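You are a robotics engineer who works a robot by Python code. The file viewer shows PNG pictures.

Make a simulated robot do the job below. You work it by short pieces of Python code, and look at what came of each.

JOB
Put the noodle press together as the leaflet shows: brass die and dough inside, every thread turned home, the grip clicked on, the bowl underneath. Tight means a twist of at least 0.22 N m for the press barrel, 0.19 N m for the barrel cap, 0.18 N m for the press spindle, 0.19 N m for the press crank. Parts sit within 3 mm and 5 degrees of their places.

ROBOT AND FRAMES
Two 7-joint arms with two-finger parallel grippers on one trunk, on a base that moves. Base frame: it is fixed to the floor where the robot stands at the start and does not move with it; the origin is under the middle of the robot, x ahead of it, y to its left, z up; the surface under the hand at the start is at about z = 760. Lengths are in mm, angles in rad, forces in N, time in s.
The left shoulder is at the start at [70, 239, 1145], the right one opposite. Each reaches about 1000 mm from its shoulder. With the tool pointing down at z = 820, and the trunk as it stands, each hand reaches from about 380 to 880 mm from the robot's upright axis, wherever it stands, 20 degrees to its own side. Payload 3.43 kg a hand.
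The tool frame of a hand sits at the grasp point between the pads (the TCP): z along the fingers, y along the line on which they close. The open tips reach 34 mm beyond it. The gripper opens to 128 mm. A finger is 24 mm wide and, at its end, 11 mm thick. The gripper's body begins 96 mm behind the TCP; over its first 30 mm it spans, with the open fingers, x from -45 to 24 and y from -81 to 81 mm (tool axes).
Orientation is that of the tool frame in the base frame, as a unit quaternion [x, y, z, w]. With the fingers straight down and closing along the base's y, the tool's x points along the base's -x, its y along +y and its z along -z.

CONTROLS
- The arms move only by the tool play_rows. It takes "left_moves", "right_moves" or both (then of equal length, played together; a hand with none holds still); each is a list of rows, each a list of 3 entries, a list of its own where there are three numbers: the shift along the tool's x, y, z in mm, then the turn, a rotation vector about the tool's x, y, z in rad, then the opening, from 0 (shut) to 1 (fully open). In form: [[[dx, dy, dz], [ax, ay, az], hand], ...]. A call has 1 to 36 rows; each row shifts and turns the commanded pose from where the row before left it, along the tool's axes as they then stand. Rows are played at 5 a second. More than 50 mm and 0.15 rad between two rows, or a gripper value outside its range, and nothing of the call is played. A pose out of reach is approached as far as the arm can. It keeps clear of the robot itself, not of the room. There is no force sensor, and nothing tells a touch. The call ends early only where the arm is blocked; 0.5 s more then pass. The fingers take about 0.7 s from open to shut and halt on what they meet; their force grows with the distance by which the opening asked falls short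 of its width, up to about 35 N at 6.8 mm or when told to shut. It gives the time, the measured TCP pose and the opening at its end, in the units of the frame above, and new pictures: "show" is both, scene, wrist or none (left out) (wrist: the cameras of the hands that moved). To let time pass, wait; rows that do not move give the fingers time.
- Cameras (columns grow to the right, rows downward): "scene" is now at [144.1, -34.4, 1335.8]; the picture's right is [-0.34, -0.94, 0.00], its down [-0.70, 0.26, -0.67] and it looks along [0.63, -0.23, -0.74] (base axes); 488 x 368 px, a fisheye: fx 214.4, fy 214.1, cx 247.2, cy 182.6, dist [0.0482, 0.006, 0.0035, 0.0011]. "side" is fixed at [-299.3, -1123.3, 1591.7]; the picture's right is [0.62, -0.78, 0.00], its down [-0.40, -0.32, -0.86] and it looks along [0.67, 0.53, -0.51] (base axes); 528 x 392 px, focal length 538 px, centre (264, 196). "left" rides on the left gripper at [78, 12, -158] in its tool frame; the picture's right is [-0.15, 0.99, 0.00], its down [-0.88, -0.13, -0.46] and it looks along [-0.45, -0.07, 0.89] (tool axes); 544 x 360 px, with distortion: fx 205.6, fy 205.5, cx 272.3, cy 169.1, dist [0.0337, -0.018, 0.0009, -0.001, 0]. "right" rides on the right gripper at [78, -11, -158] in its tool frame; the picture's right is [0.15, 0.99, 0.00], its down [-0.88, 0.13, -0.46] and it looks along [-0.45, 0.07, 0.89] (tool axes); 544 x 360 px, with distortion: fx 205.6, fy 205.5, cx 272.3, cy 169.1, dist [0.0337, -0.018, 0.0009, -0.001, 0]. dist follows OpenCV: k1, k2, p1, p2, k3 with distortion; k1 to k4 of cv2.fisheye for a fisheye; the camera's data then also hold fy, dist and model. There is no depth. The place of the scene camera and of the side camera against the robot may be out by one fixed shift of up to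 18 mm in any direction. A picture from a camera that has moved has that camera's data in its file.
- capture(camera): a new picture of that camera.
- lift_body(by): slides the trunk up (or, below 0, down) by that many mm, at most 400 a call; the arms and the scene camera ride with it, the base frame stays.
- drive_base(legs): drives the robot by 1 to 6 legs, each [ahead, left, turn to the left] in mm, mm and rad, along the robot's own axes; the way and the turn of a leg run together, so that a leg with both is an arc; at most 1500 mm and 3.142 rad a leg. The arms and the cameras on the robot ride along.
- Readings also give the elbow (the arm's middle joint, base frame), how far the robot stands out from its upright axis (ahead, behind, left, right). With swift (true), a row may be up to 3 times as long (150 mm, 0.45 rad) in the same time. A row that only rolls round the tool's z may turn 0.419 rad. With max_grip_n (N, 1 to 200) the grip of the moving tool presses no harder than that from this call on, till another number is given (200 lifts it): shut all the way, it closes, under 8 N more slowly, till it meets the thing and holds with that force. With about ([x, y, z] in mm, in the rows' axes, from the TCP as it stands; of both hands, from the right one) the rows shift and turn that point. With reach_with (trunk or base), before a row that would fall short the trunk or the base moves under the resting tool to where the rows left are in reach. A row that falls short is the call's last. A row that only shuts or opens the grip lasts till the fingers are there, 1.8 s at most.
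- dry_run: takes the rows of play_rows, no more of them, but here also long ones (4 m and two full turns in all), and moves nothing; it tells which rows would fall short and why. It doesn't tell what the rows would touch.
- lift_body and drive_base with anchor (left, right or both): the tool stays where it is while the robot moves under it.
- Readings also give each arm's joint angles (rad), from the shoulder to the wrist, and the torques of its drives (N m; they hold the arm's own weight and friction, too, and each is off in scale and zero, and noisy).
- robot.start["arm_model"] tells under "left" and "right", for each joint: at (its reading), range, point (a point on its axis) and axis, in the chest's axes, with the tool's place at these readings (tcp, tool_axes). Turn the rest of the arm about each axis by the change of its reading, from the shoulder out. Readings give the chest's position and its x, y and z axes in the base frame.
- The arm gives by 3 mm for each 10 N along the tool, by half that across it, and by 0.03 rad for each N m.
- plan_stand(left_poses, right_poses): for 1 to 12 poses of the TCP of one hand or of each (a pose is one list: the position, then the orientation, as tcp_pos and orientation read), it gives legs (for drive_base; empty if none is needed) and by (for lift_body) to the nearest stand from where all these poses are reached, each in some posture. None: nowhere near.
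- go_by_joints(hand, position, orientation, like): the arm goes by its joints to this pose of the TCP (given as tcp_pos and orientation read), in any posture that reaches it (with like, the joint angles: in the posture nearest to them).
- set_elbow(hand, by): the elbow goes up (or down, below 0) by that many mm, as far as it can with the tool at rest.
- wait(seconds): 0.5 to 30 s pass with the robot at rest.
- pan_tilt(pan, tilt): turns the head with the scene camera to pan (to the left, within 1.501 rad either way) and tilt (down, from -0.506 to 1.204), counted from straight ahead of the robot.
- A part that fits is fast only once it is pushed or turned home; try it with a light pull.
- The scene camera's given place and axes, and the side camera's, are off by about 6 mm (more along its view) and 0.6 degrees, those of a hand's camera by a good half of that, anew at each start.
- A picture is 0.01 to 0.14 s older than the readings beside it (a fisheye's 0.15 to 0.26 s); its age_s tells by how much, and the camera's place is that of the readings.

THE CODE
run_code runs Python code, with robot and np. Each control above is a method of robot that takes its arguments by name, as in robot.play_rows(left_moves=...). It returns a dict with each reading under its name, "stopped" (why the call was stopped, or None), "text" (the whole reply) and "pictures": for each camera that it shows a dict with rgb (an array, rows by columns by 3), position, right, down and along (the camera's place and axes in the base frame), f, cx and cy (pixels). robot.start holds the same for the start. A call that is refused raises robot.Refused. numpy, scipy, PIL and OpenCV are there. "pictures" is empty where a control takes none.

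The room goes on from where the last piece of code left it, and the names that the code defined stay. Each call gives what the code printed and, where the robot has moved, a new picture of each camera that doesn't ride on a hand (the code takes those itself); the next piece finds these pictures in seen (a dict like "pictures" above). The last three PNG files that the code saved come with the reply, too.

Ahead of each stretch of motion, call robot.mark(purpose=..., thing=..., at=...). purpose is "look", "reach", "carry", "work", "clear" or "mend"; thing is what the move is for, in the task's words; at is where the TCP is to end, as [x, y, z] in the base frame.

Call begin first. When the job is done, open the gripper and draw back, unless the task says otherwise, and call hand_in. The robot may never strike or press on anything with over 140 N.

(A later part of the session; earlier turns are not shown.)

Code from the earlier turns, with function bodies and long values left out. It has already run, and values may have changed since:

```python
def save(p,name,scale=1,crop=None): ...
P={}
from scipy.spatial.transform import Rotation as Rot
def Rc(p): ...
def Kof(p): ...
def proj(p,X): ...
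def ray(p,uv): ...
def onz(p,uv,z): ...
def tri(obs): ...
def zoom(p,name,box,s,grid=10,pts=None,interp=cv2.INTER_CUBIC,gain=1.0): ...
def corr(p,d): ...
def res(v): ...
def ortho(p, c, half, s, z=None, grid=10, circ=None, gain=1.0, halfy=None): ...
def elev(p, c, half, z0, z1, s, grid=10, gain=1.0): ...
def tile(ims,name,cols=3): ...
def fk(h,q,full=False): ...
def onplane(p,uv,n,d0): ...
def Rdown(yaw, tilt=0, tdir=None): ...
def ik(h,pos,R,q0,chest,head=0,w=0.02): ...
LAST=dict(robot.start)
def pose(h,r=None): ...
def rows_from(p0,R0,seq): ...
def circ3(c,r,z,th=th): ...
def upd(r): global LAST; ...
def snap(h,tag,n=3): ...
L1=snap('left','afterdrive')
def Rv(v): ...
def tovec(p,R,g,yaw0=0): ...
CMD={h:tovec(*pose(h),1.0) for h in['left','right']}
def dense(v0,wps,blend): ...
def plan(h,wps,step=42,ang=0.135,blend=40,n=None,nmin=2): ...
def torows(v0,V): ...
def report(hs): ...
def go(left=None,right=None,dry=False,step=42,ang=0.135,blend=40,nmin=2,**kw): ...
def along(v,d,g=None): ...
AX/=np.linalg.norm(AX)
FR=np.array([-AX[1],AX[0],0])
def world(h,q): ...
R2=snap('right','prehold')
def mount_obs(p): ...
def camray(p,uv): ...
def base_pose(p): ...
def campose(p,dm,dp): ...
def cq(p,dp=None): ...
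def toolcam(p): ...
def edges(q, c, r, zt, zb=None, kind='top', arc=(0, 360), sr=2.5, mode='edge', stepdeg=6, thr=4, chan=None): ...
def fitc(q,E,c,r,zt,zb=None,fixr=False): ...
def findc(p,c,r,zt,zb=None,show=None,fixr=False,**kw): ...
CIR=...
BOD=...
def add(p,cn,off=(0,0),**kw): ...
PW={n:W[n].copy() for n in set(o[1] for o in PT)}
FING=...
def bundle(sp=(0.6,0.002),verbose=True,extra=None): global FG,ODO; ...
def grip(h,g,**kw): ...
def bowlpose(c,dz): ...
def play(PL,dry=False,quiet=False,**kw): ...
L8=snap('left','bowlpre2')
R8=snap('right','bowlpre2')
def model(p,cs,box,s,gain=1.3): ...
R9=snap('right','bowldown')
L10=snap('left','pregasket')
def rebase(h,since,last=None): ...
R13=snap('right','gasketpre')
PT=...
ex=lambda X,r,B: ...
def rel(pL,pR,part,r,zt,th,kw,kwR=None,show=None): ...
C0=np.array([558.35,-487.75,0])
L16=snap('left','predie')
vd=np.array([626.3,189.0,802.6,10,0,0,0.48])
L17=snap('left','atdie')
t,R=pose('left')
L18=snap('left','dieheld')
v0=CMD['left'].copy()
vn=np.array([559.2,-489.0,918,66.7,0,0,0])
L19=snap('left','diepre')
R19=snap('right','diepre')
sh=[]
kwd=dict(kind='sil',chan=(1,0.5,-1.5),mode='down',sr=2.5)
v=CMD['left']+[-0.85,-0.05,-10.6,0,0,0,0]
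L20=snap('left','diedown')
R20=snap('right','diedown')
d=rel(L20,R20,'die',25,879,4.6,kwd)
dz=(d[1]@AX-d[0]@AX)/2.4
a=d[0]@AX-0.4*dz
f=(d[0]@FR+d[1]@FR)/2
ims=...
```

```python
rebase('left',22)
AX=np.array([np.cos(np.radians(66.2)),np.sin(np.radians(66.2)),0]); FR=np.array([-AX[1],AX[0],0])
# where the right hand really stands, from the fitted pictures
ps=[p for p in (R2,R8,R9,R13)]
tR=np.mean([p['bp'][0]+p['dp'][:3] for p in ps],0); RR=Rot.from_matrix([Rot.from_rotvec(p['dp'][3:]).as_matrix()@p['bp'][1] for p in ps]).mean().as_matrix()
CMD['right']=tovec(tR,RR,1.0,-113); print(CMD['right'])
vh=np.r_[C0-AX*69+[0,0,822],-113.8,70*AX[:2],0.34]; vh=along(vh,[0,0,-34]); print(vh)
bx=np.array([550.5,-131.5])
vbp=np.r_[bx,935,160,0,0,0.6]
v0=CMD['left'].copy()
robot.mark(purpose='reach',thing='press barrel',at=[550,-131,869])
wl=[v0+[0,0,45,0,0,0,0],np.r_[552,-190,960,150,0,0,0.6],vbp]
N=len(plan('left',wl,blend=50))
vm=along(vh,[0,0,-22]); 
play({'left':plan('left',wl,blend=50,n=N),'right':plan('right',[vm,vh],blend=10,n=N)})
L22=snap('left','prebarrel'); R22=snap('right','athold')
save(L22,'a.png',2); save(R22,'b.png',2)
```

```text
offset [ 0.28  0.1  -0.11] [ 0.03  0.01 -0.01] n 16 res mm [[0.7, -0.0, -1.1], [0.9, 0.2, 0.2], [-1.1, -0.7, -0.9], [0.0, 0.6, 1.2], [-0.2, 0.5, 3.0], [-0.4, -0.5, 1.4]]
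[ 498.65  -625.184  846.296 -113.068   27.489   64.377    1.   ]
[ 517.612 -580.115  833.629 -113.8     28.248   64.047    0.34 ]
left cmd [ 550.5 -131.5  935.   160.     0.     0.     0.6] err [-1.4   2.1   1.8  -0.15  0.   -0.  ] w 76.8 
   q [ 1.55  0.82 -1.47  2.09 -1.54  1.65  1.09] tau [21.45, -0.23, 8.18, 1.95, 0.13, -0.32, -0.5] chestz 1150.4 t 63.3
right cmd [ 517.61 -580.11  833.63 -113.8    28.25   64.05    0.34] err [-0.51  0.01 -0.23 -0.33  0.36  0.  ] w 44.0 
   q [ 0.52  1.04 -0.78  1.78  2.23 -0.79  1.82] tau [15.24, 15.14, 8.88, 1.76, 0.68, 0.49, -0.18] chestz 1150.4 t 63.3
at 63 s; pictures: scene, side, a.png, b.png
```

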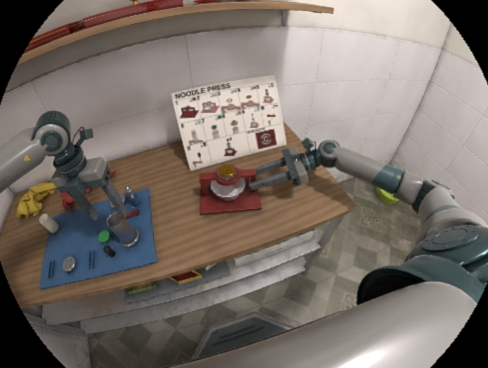

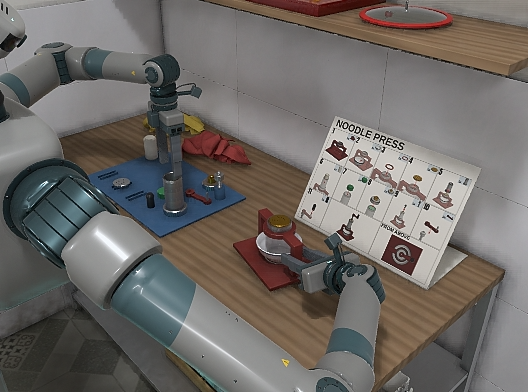

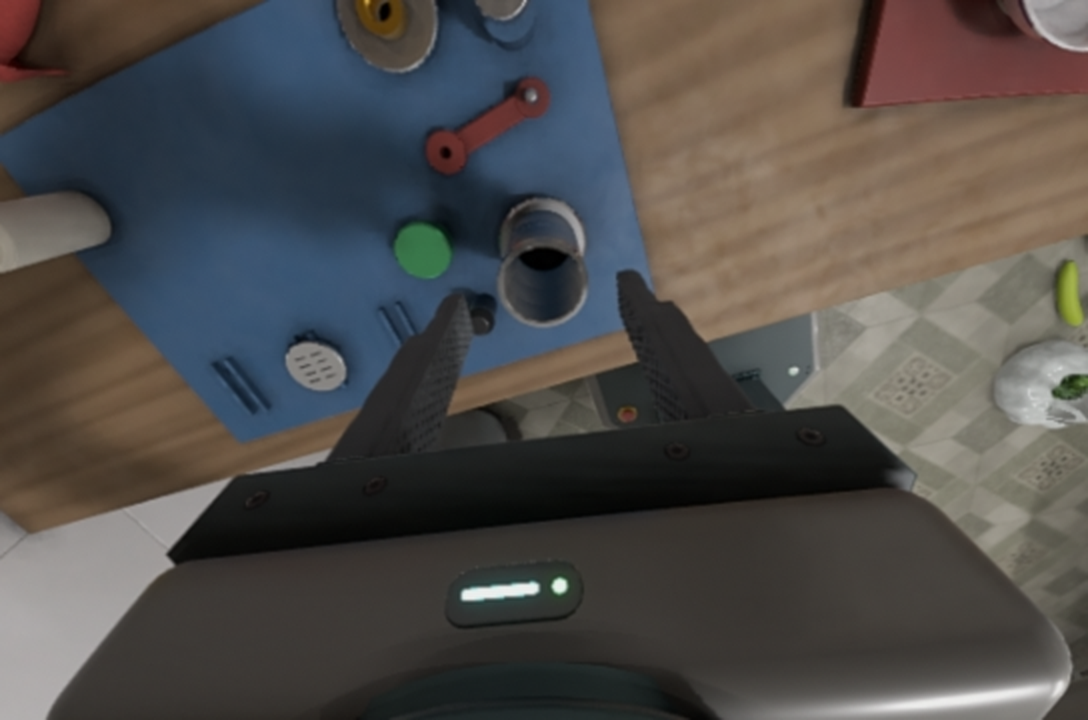

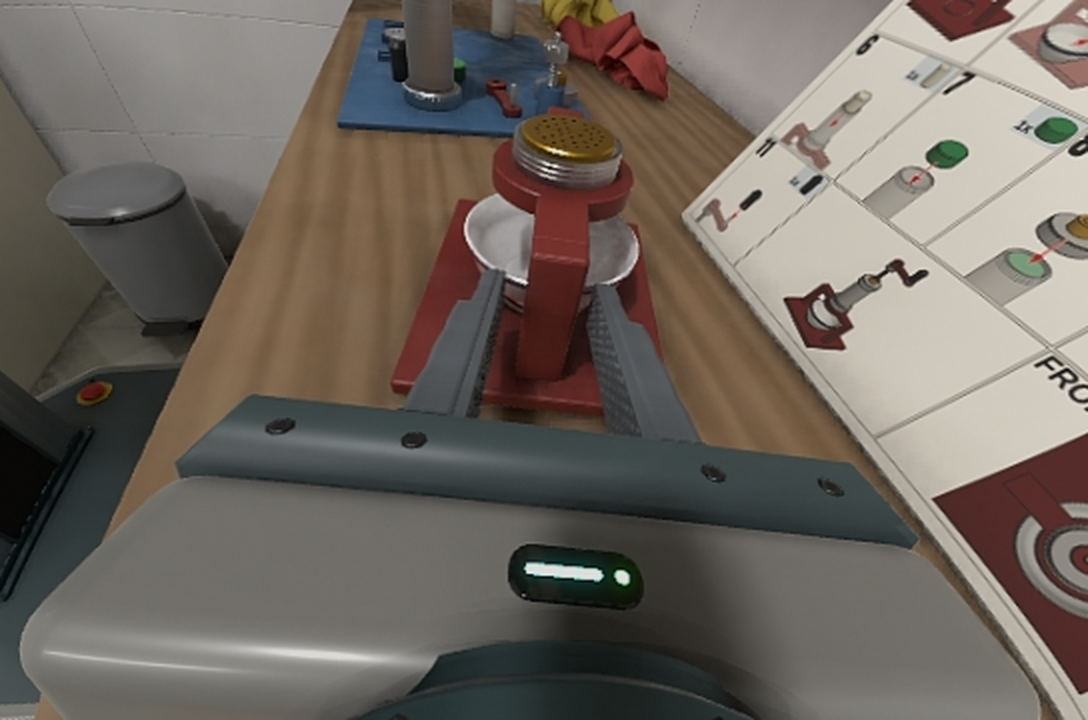

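```python
zoom(L22,'a.png',(160,0,310,175),7.5,gain=1.3)
zoom(R22,'b.png',(185,45,345,215),7,gain=1.2,pts=proj(cq(R22),[PW[n] for n in ['S1','S2','PT1','PT2']]))
sh=[]
BOD['green']=[589,-45.5,786,767]; CIR['green']=['green',21.5]
add(L22,'barrelO',arc=(70,290),mode='down',sr=2.5)
add(L22,'gdie',arc=[(70,290)],chan=(1,0,0),mode='down',sr=3)
for p in [P['left'],L1,L22,L16]: add(p,'green',arc=(80,280),chan=(0,1,-1),mode='down',sr=3)
add(L10,'green',arc=(150,280),chan=(0,1,-1),mode='down',sr=3)
add(R22,'yoke',kind='sil',arc=[(24,70),(290,336)],chan=(0,1,0),mode='up',sr=2.5,stepdeg=4)
tile(sh,'c.png',4)
```

```text
left prebarrel barrelO [ 549.52 -130.54   25.71] 32 0.1
left prebarrel gdie [548.42 102.77  25.42] 37 0.1
left start green [589.9  -45.87  21.41] 34 0.1
left afterdrive green [589.74 -45.43  21.56] 34 0.09
left prebarrel green [589.61 -45.6   21.55] 34 0.02
left predie green [590.62 -45.77  21.43] 34 0.11
left pregasket green [589.91 -45.38  21.37] 22 0.05
right athold yoke [ 558.82 -488.44   39.87] 23 0.1
at 63 s; pictures: a.png, b.png, c.png
```

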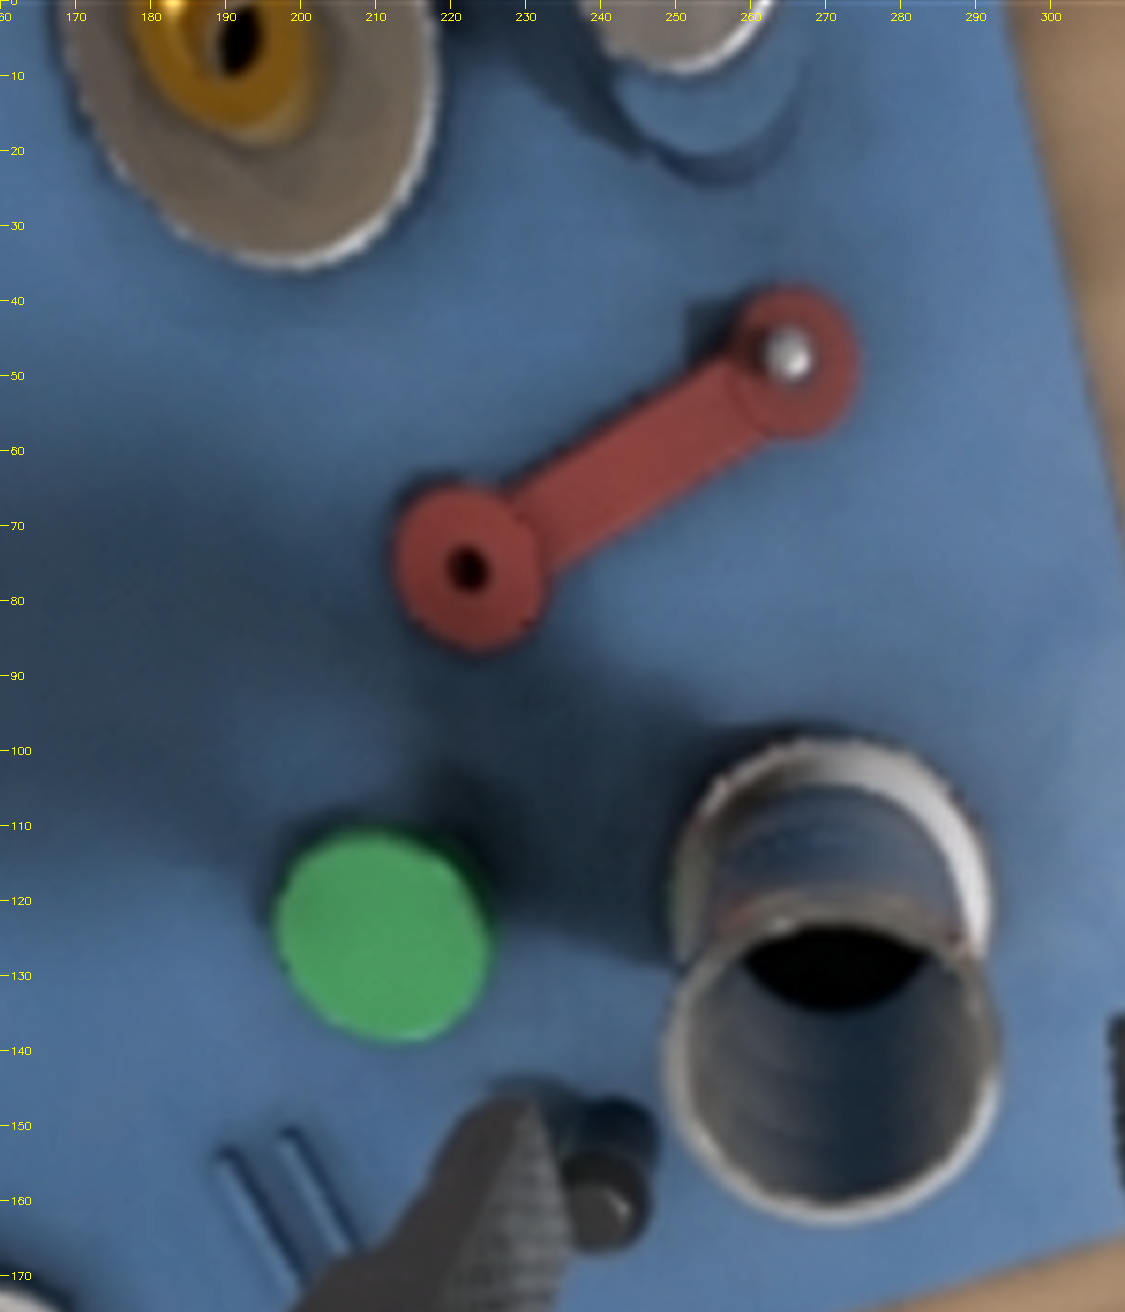

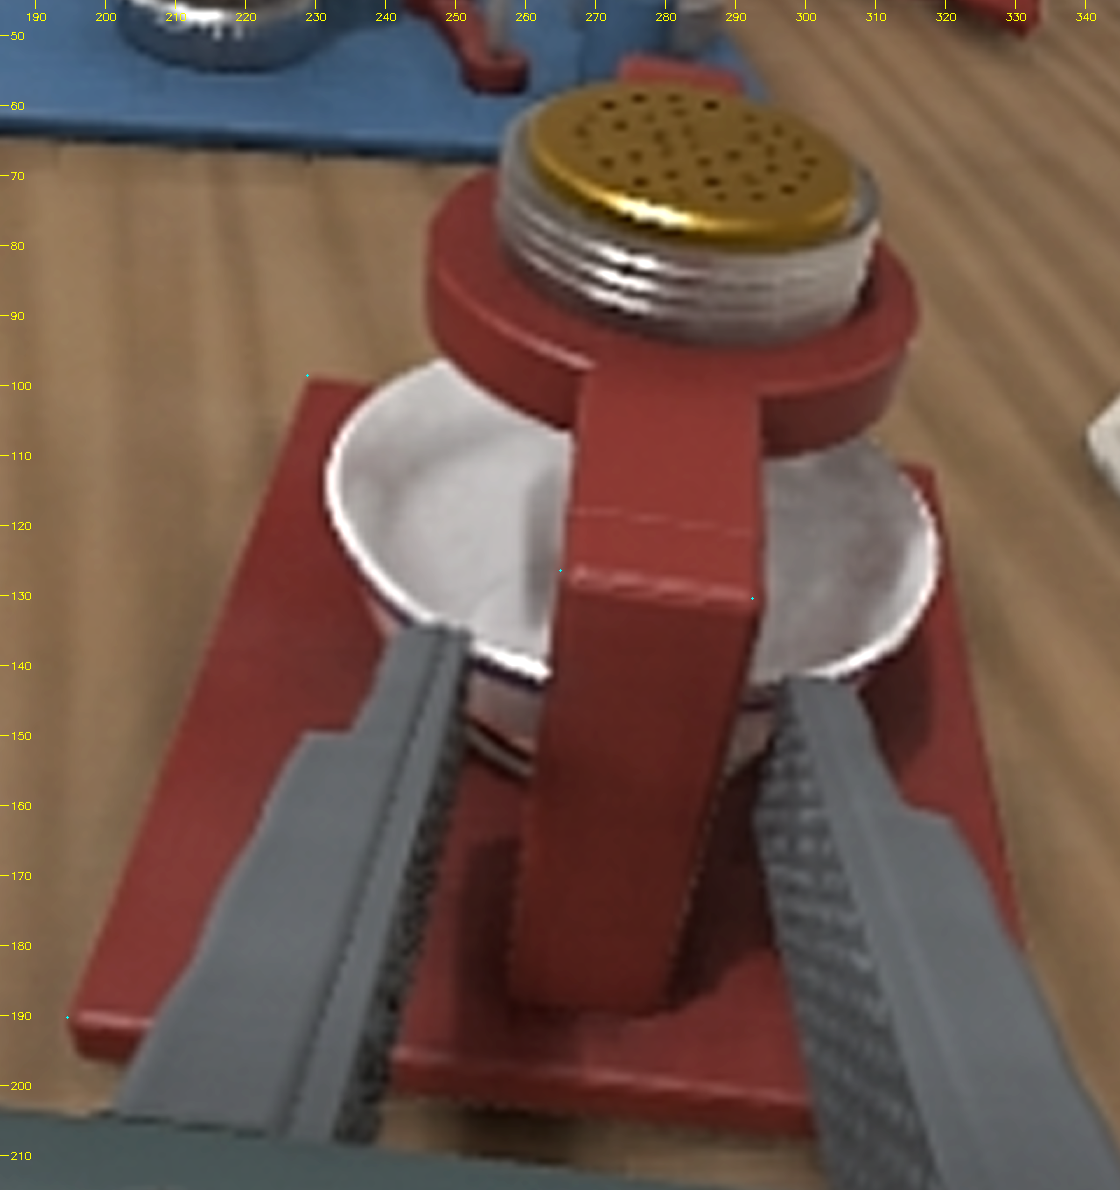

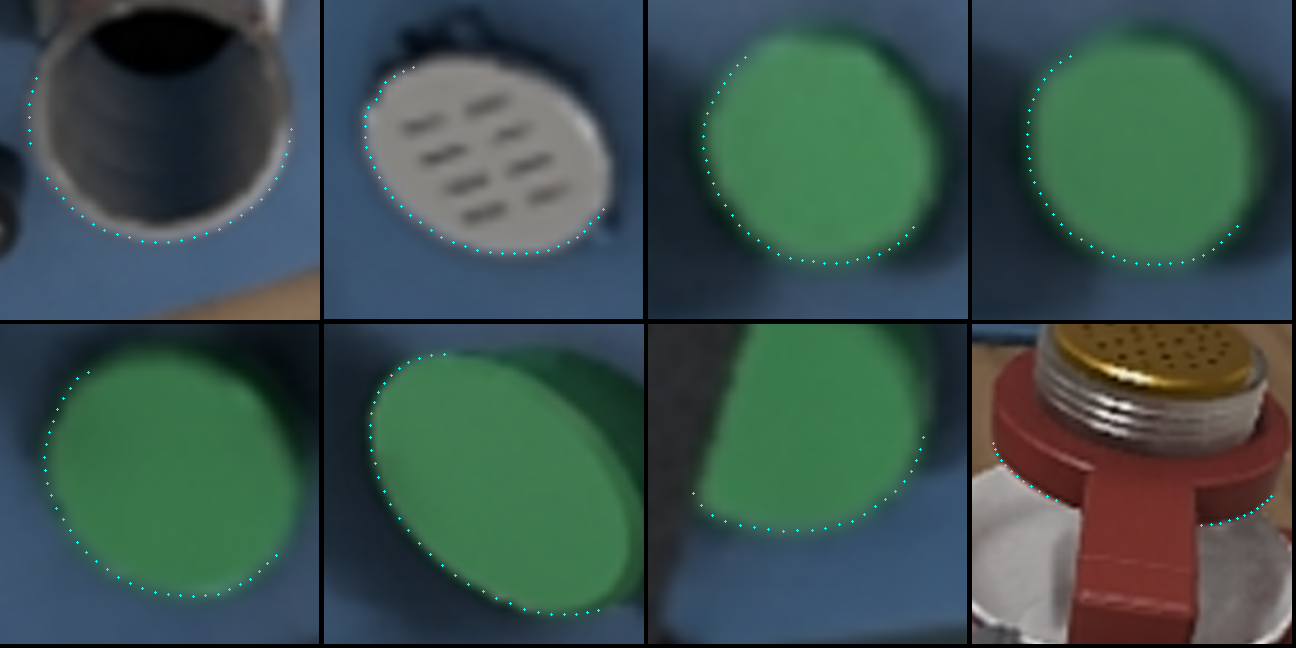

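```python
for n,uv in dict(crankhub=(222.4,75.9),crankpin=(265.2,47.6),griptop=(239.8,161.8)).items(): PT.append((L22,n,uv,0.6))
for n,uv in dict(crankhub=(11.4,147.2),captop=(21.3,212.3)).items(): PT.append((L16,n,uv,0.6))
PT.append((L8,'S1',(211,52.7),5))
for n,uv in dict(S1=(195.3,190.2),S2=(229.2,99),S3=(318.3,111.7),PT1=(265.4,126.7),PT2=(293.2,130.4)).items(): PT.append((R22,n,uv,0.6))
FING['right']+=[(1,-1,44.0,(251.8,135.5)),(1,1,44.0,(297.3,142))]
bundle(sp=(0.8,0.002),extra=ex,verbose=False)
print({b:np.round(BOD[b][:3],1).tolist() for b in['barrel','green','neck','yoke']},{n:PW[n].round(1).tolist() for n in['crankhub','crankpin','captop','griptop','spintop','doughtop']},L22['dp'],R22['dp'])
t=R22['bp'][0]+R22['dp'][:3]; R=Rot.from_rotvec(R22['dp'][3:]).as_matrix()@R22['bp'][1]
pc=(PW['PT1']+PW['PT2'])/2+AX*8; pc[2]=826; print('post in right tool',R.T@(pc-t))
tl=L22['bp'][0]+L22['dp'][:3]; print('left true - cmd',tl-CMD['left'][:3])
robot.mark(purpose='reach',thing='press barrel',at=[550,-131,869])
vbg=np.r_[np.array(BOD['barrel'][:2])-0.7*(tl-CMD['left'][:3])[:2],869,160,0,0,0.52]
vr=CMD['right'].copy(); vr[6]=0
play({'left':plan('left',[vbg],step=22,n=5),'right':np.array([vr]*5)},max_grip_n=200)
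L23=snap('left','atbarrel'); R23=snap('right','holding')
sh=[]; add(L23,'barrelO',arc=[(125,235)],mode='down',sr=2.5)
tile([zoom(L23,None,(215,95,335,215),6,gain=1.3),zoom(R23,None,(205,45,345,175),5.5,gain=1.2)],'a.png',2)
```

```text
cost 163.5 finger [11.537  0.983 33.156] odo [ 0.63   0.931 -0.001]
left [ 2.61  1.93 -7.15] [ 0.4 -1.9  0.7]
right [ 1.61 -1.02 -8.18] [ 6.5  4.2 -2.3]
scene [-0.15  9.69 -4.36] [ 6.8 -1.1 -5.4]
side [-5.21  5.33  2.49] [ 3.2 -1.8 -2.5]
{'barrel': [550.3, -130.7, 881.0], 'green': [589.9, -45.7, 786.2], 'neck': [558.4, -487.8, 875.4], 'yoke': [558.4, -487.9, 861.2]} {'crankhub': [638.7, -100.9, 782.2], 'crankpin': [638.2, -170.6, 802.0], 'captop': [718.3, -112.2, 799.5], 'griptop': [523.0, -58.6, 807.4], 'spintop': [680.0, -179.9, 853.7], 'doughtop': [732.6, 174.6, 840.9]} [ 0.01   0.271 -0.488 -0.001  0.    -0.   ] [-0.43   0.284  0.144  0.    -0.     0.001]
post in right tool [ 0.677  0.854 22.95 ]
left true - cmd [-1.445  1.973  1.48 ]
left cmd [ 551.35 -132.13  869.    160.      0.      0.      0.52] err [-0.75  0.43  1.   -0.15  0.   -0.  ] w 66.8 
   q [ 1.44  0.82 -1.52  2.09 -1.68  1.57  1.08] tau [21.84, 0.37, 7.56, 2.98, 0.0, -0.34, -0.3] chestz 1150.0 t 64.7
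right cmd [ 517.61 -580.11  833.63 -113.8    28.25   64.05    0.  ] err [-0.11 -0.29  0.87 -0.33  0.45  0.05] w 26.0 
   q [ 0.52  1.04 -0.78  1.78  2.23 -0.79  1.82] tau [14.47, 15.24, 7.57, 2.83, 0.45, 0.33, 0.09] chestz 1150.0 t 64.7
left atbarrel barrelO [ 550.79 -131.12   25.72] 19 0.01
at 65 s; pictures: scene, side, a.png
```

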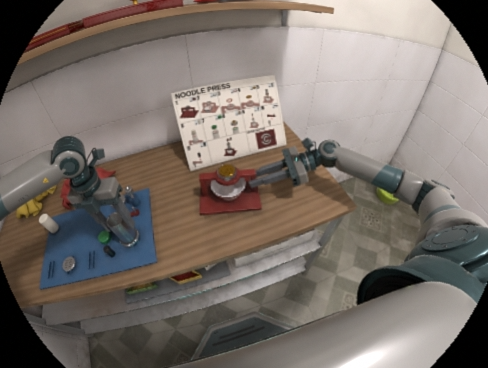

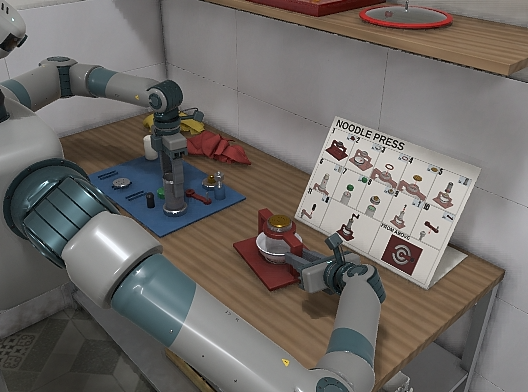

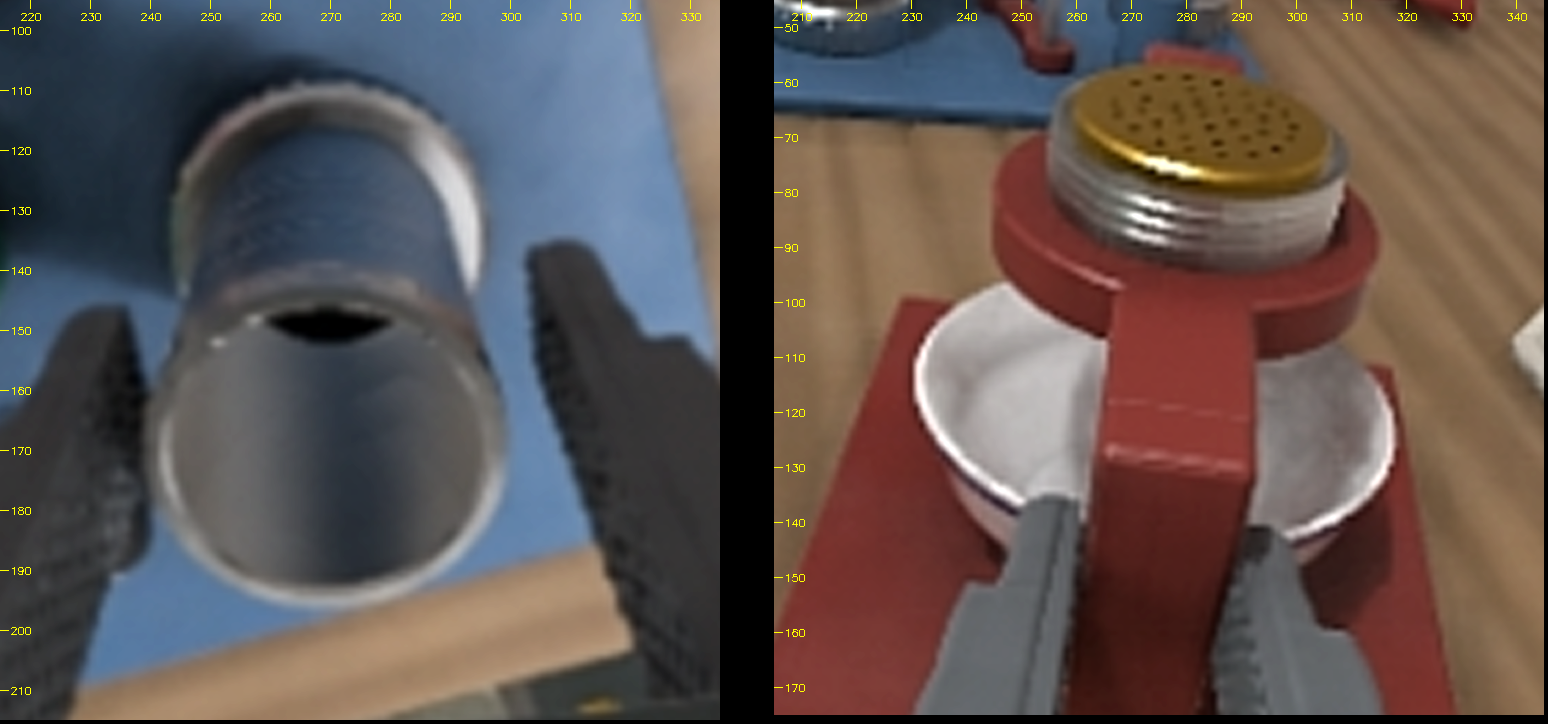

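```python
grip('left',0,max_grip_n=15)
L24=snap('left','barrelheld')
assert 48<LAST['left_width']<54
v0=CMD['left'].copy(); vn=np.array([558.3,-488.2,988,250,0,0,0])
robot.mark(purpose='carry',thing='press barrel',at=[558,-488,972])
go(left=[v0+[0,0,60,8,0,0,0],np.array([553,-260,1008,200,0,0,0]),np.array([558,-470,1008,245,0,0,0]),vn],blend=60)
L25=snap('left','barrelpre'); R25=snap('right','barrelpre'); S25=snap('side','barrelpre')
tile([zoom(L24,None,(215,75,335,215),5.5,gain=1.3),zoom(L25,None,(215,75,335,215),5.5,gain=1.3)],'a.png',2)
zoom(R25,'b.png',(230,0,340,120),8,gain=1.2)
```

```text
left cmd [ 551.35 -132.13  869.    160.      0.      0.      0.  ] err [-0.55  0.23  1.2  -0.15 -0.11  0.02] w 50.6 
   q [ 1.44  0.82 -1.52  2.08 -1.67  1.57  1.08] tau [22.59, 0.16, 8.22, 2.27, 0.02, -0.36, -0.31] chestz 1150.0 t 65.8
left cmd [ 558.3 -488.2  988.   250.     0.     0.     0. ] err [ 0.3   0.9  -0.2  -0.11 -0.07  0.09] w 50.6 
   q [ 1.68 -0.02 -1.51  1.37 -1.48  1.65  2.79] tau [28.55, 0.98, 9.62, 0.96, 0.18, -0.36, -0.33] chestz 1149.8 t 69.1
at 69 s; pictures: scene, side, a.png, b.png
```

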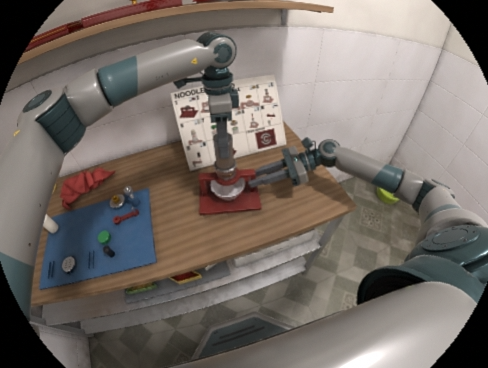

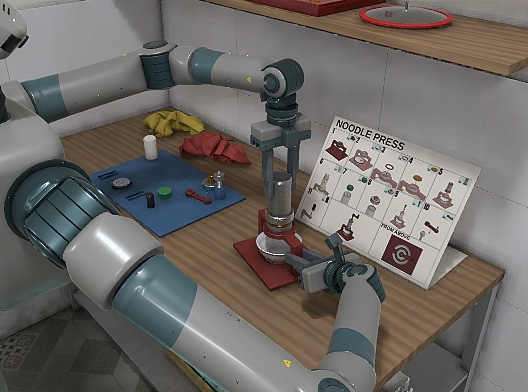

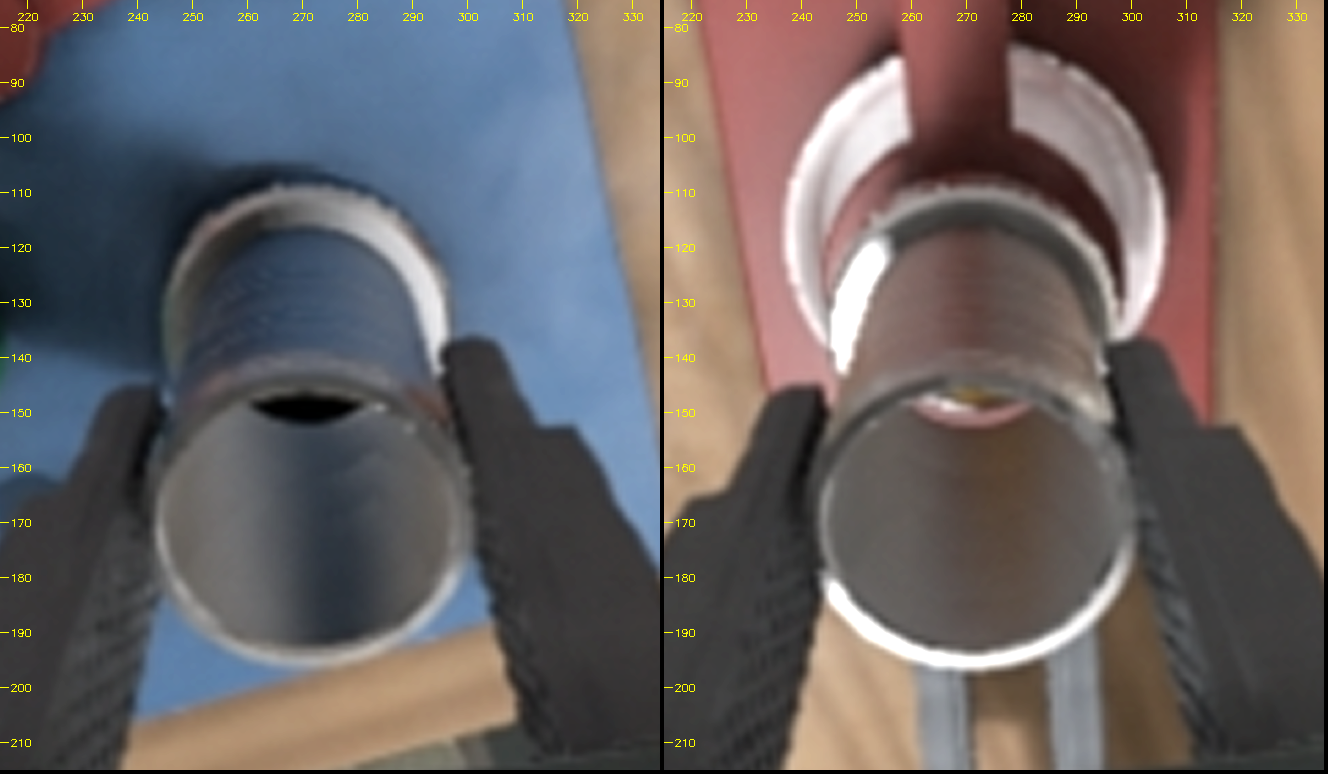

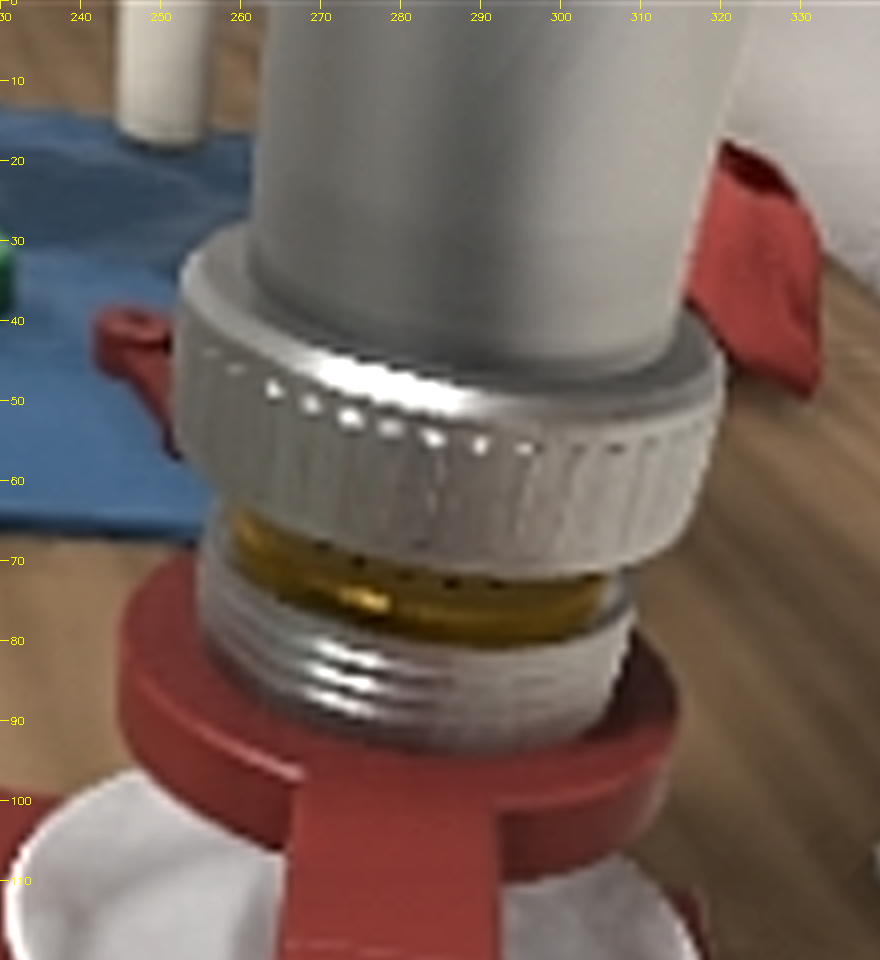

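```python
sh=[]
def yoke(p,show=None):
    arcY=[(22,70),(290,338)] if p['cam']=='right' else [(25,80),(280,335)]
    return findc(p,C0,39.63,861.2,849.7,kind='sil',arc=arcY,chan=(0,1,0),mode='up',sr=2.5,stepdeg=4,fixr=True,show=show)[1][:2]
print('yoke L',yoke(L25,sh),'R',yoke(R25,sh), 'R22',yoke(R22),'R23',yoke(R23))
print('bowl L',findc(L25,C0,56.5,817,arc=[(20,95),(265,340)],mode='down',show=sh)[1:])
print('top L',findc(L25,C0,25.7,998.5,arc=[(110,250)],mode='down',show=sh)[1:],pose('left')[0],L25['bp'][0])
print('top L24',findc(L24,bx,25.7,881,arc=[(110,250)],mode='down',show=sh)[1:],L24['bp'][0])
print('collar L23',findc(L23,bx,32.5,783,arc=[(-80,80)],mode='down',show=sh)[1:],L23['bp'][0])
print('collar L22',findc(L22,bx,32.5,783,arc=[(-80,80)],mode='down',show=sh)[1:])
print('collar L24',findc(L24,bx,32.5,783,arc=[(-80,80)],mode='down',show=sh)[1:])
for z in [883.5,885,886.5]: print('collar R',z,findc(R25,C0,33,z,arc=[(-85,85)],mode='edge',sr=2.5,show=sh if z==885 else None)[1:])
tile(sh,'a.png',4)
tile([model(R25,[(C0,33,885),(C0,33,899),(C0,25.5,901),(C0,25.5,925),(C0,29.3,875.2),(C0,39.6,849.7)],(230,0,340,120),7),model(L25,[(C0,33,885),(C0,33,899),(C0,25.5,901),(C0,25.7,998.5),(C0,39.6,849.7)],(225,85,320,205),7,gain=1)],'b.png',2)
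```

```text
yoke L [ 558.228 -488.432] R [ 559.134 -487.106] R22 [ 558.404 -488.   ] R23 [ 559.381 -486.695]
bowl L (array([ 559.009, -488.094,   56.462]), np.float64(0.10894808383473552))
top L (array([ 558.719, -488.387,   25.878]), np.float64(0.0022290221801553383)) [ 558.6 -487.3  987.8] [ 558.749 -487.832  989.016]
top L24 (array([ 548.377, -131.404,   23.975]), np.float64(0.2393590054818117)) [ 550.4   -131.155  870.471]
collar L23 (array([ 552.076, -130.332,   32.508]), np.float64(0.1751993726755546)) [ 550.138 -131.872  870.338]
collar L22 (array([ 552.035, -130.038,   32.35 ]), np.float64(0.11716267666517978))
collar L24 (array([ 551.71 , -130.768,   32.349]), np.float64(0.19373944345094055))
collar R 883.5 (array([ 556.126, -488.583,   31.668]), np.float64(0.7154436460508022))
collar R 885 (array([ 561.253, -481.684,   34.455]), np.float64(0.11038608063066534))
collar R 886.5 (array([ 559.267, -485.621,   33.811]), np.float64(0.10264026372912656))
at 69 s; pictures: a.png, b.png
```

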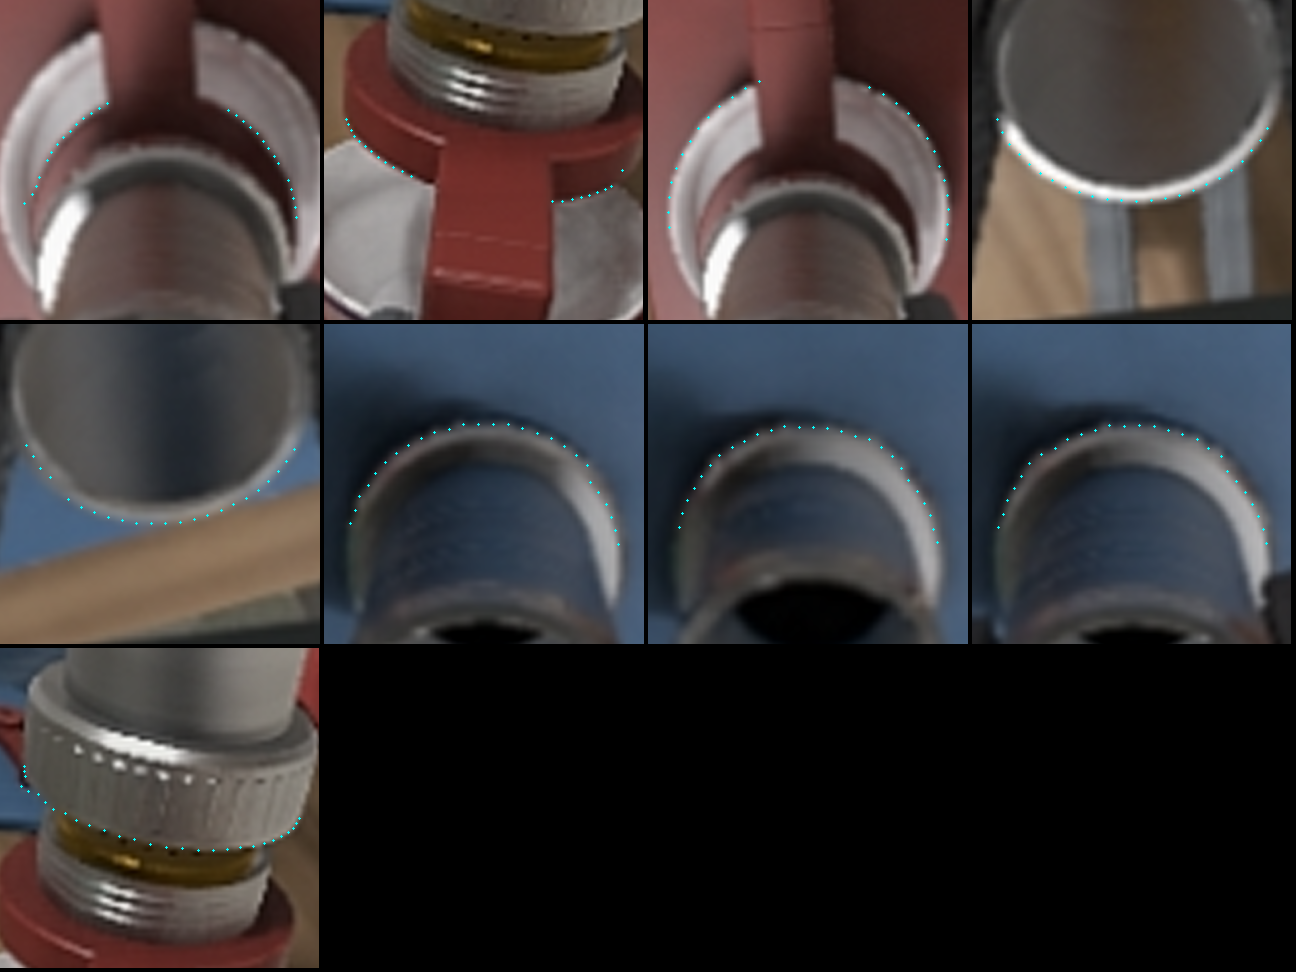

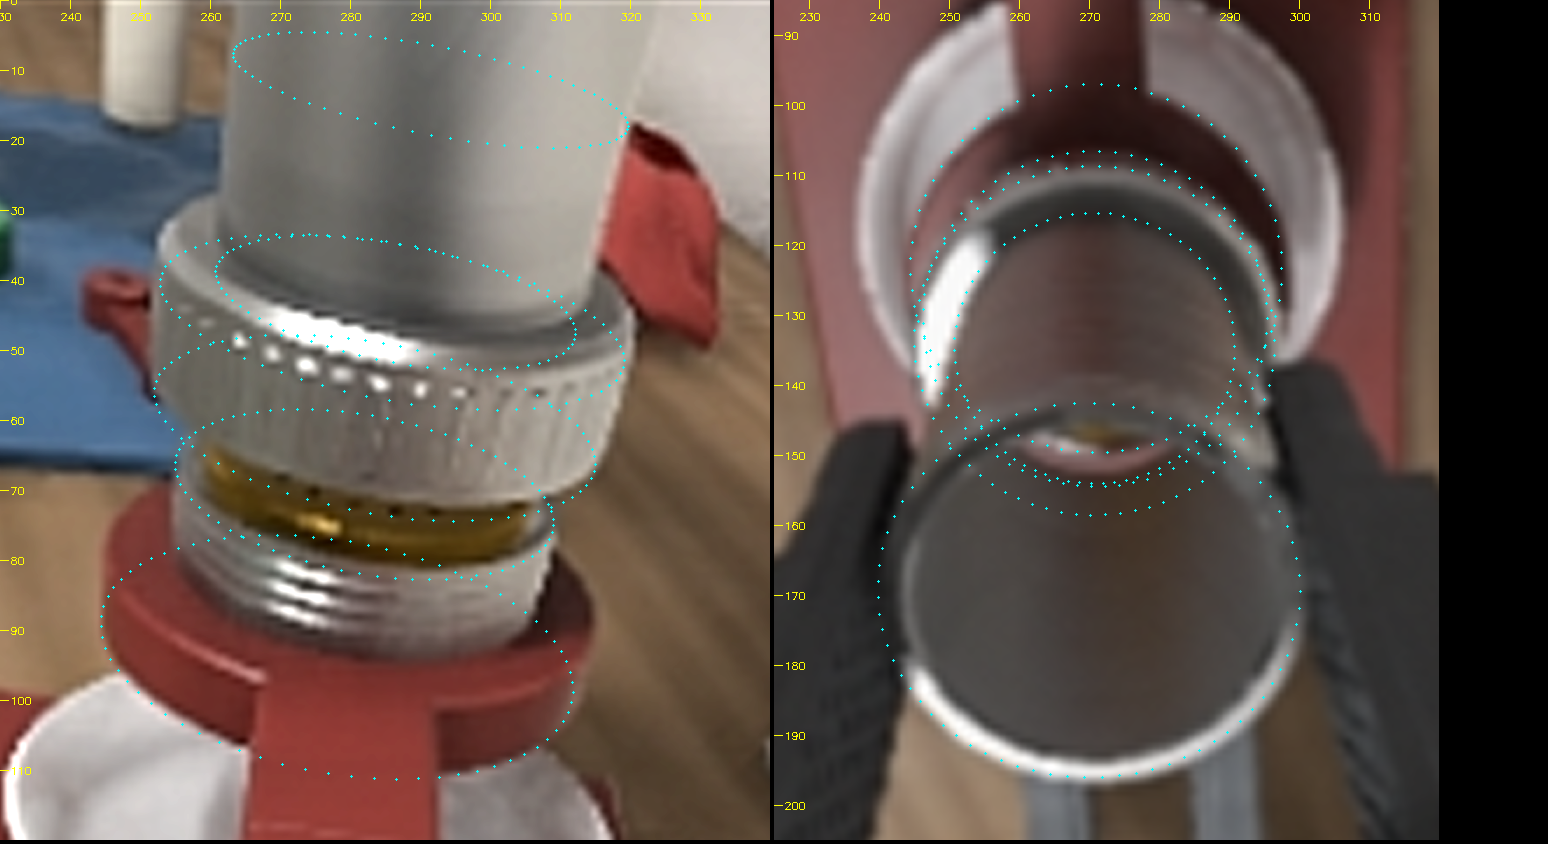

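```python
def collarz(p,z0,r=33.3):
    q=cq(p); y=yoke(p); c=np.r_[y,0]
    E=edges(q,c,r,z0,arc=[(-50,50)],mode='edge',sr=3,stepdeg=4); d=ray(q,E[:,:2]); zs=[]
    for k in d:
        o=q['position'][:2]-y; a=k[:2]@k[:2]; b=2*o@k[:2]; cc=o@o-r*r; t=(-b-np.sqrt(max(b*b-4*a*cc,0)))/(2*a); zs.append(q['position'][2]+t*k[2])
    return np.median(zs).round(2),np.std(zs).round(2),len(zs)
print(collarz(R25,887))
v=CMD['left']+[0,-0.1,-15,0,0,0,0]
go(left=[v],step=6)
R26=snap('right','barrelon'); L26=snap('left','barrelon'); print(collarz(R26,872.5))
tile([zoom(R26,None,(230,0,340,120),7,gain=1.2),zoom(L26,None,(225,85,320,205),7)],'a.png',2)
```

```text
(np.float64(886.82), np.float64(0.23), 24)
left cmd [ 558.3 -488.3  973.   250.     0.     0.     0. ] err [ 0.1   0.5  -0.4  -0.27 -0.09 -0.07] w 50.6 
   q [ 1.66 -0.02 -1.52  1.37 -1.49  1.63  2.79] tau [27.65, 1.39, 9.2, 0.49, 0.16, -0.21, -0.21] chestz 1149.8 t 70.6
(np.float64(870.88), np.float64(0.46), 24)
at 71 s; pictures: scene, side, a.png
```

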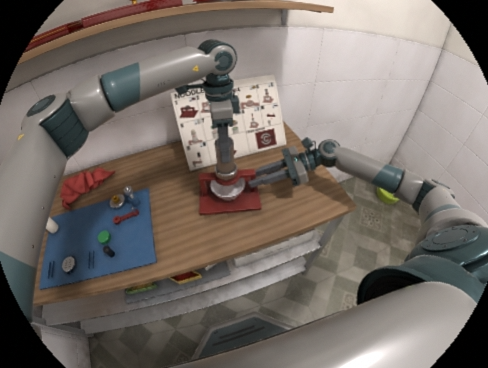

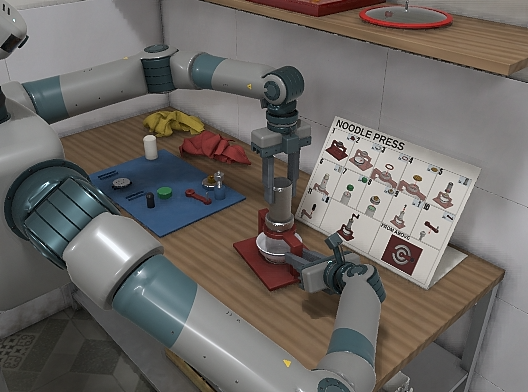

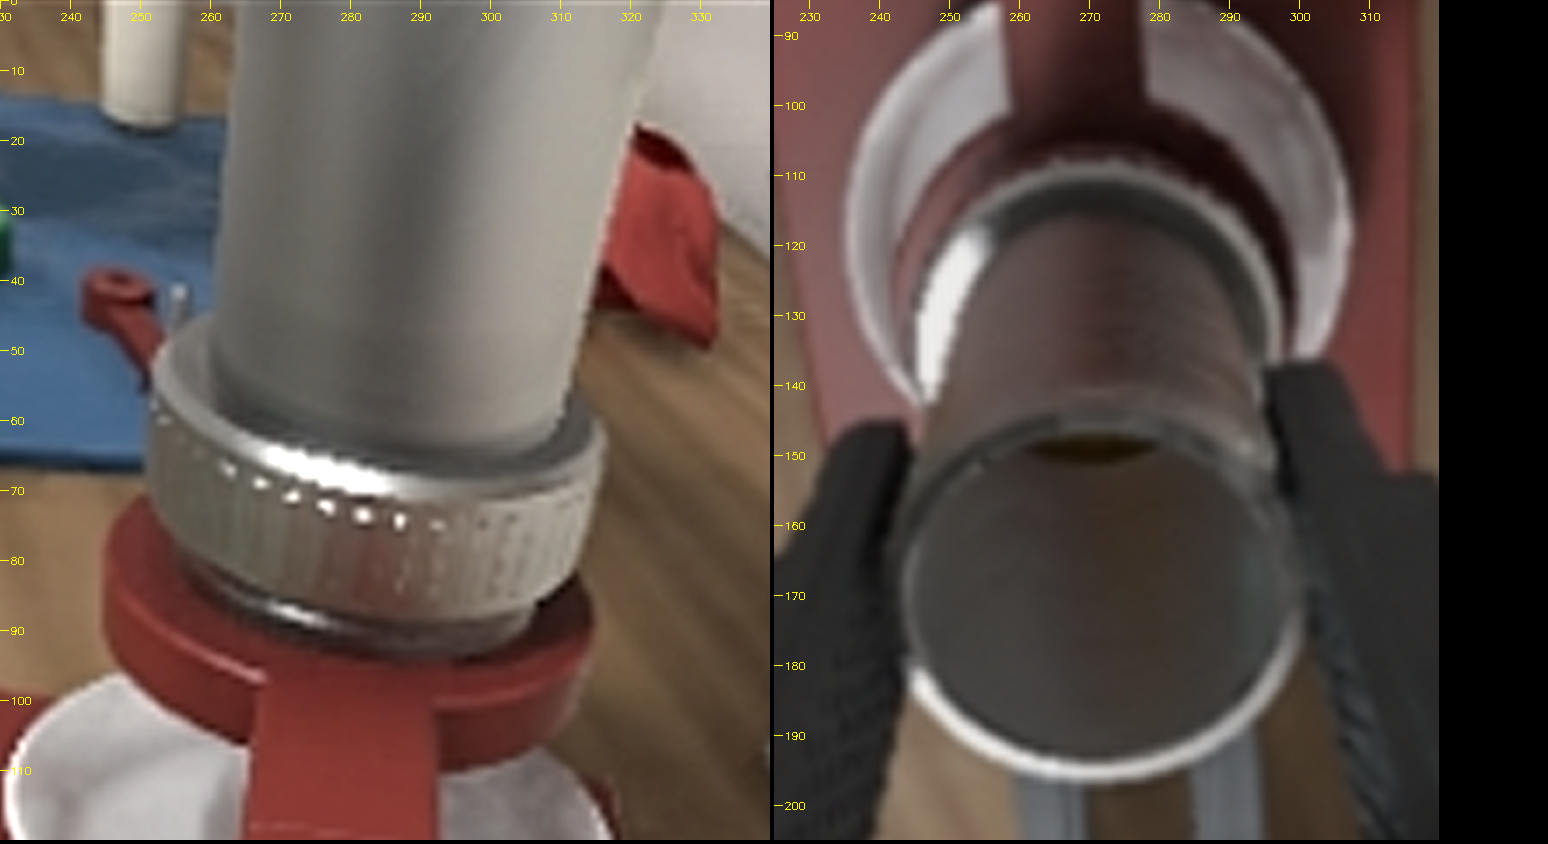

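```python
v=CMD['left']+[0,0,-4.5,0,0,0,0]
go(left=[v],step=6)
R27=snap('right','barrelon2'); L27=snap('left','barrelon2'); print(collarz(R27,868))
tile([zoom(R27,None,(230,0,340,120),7,gain=1.2),zoom(L27,None,(225,85,320,205),7)],'a.png',2)
```

```text
left cmd [ 558.3 -488.3  968.5  250.     0.     0.     0. ] err [ 0.7   1.    3.2  -0.2  -0.03 -0.16] w 50.6 
   q [ 1.66 -0.02 -1.52  1.37 -1.5   1.63  2.79] tau [24.88, -1.06, 7.78, 1.83, 0.57, -0.3, -0.32] chestz 1149.9 t 71.3
(np.float64(869.87), np.float64(1.06), 25)
at 71 s; pictures: scene, side, a.png
```

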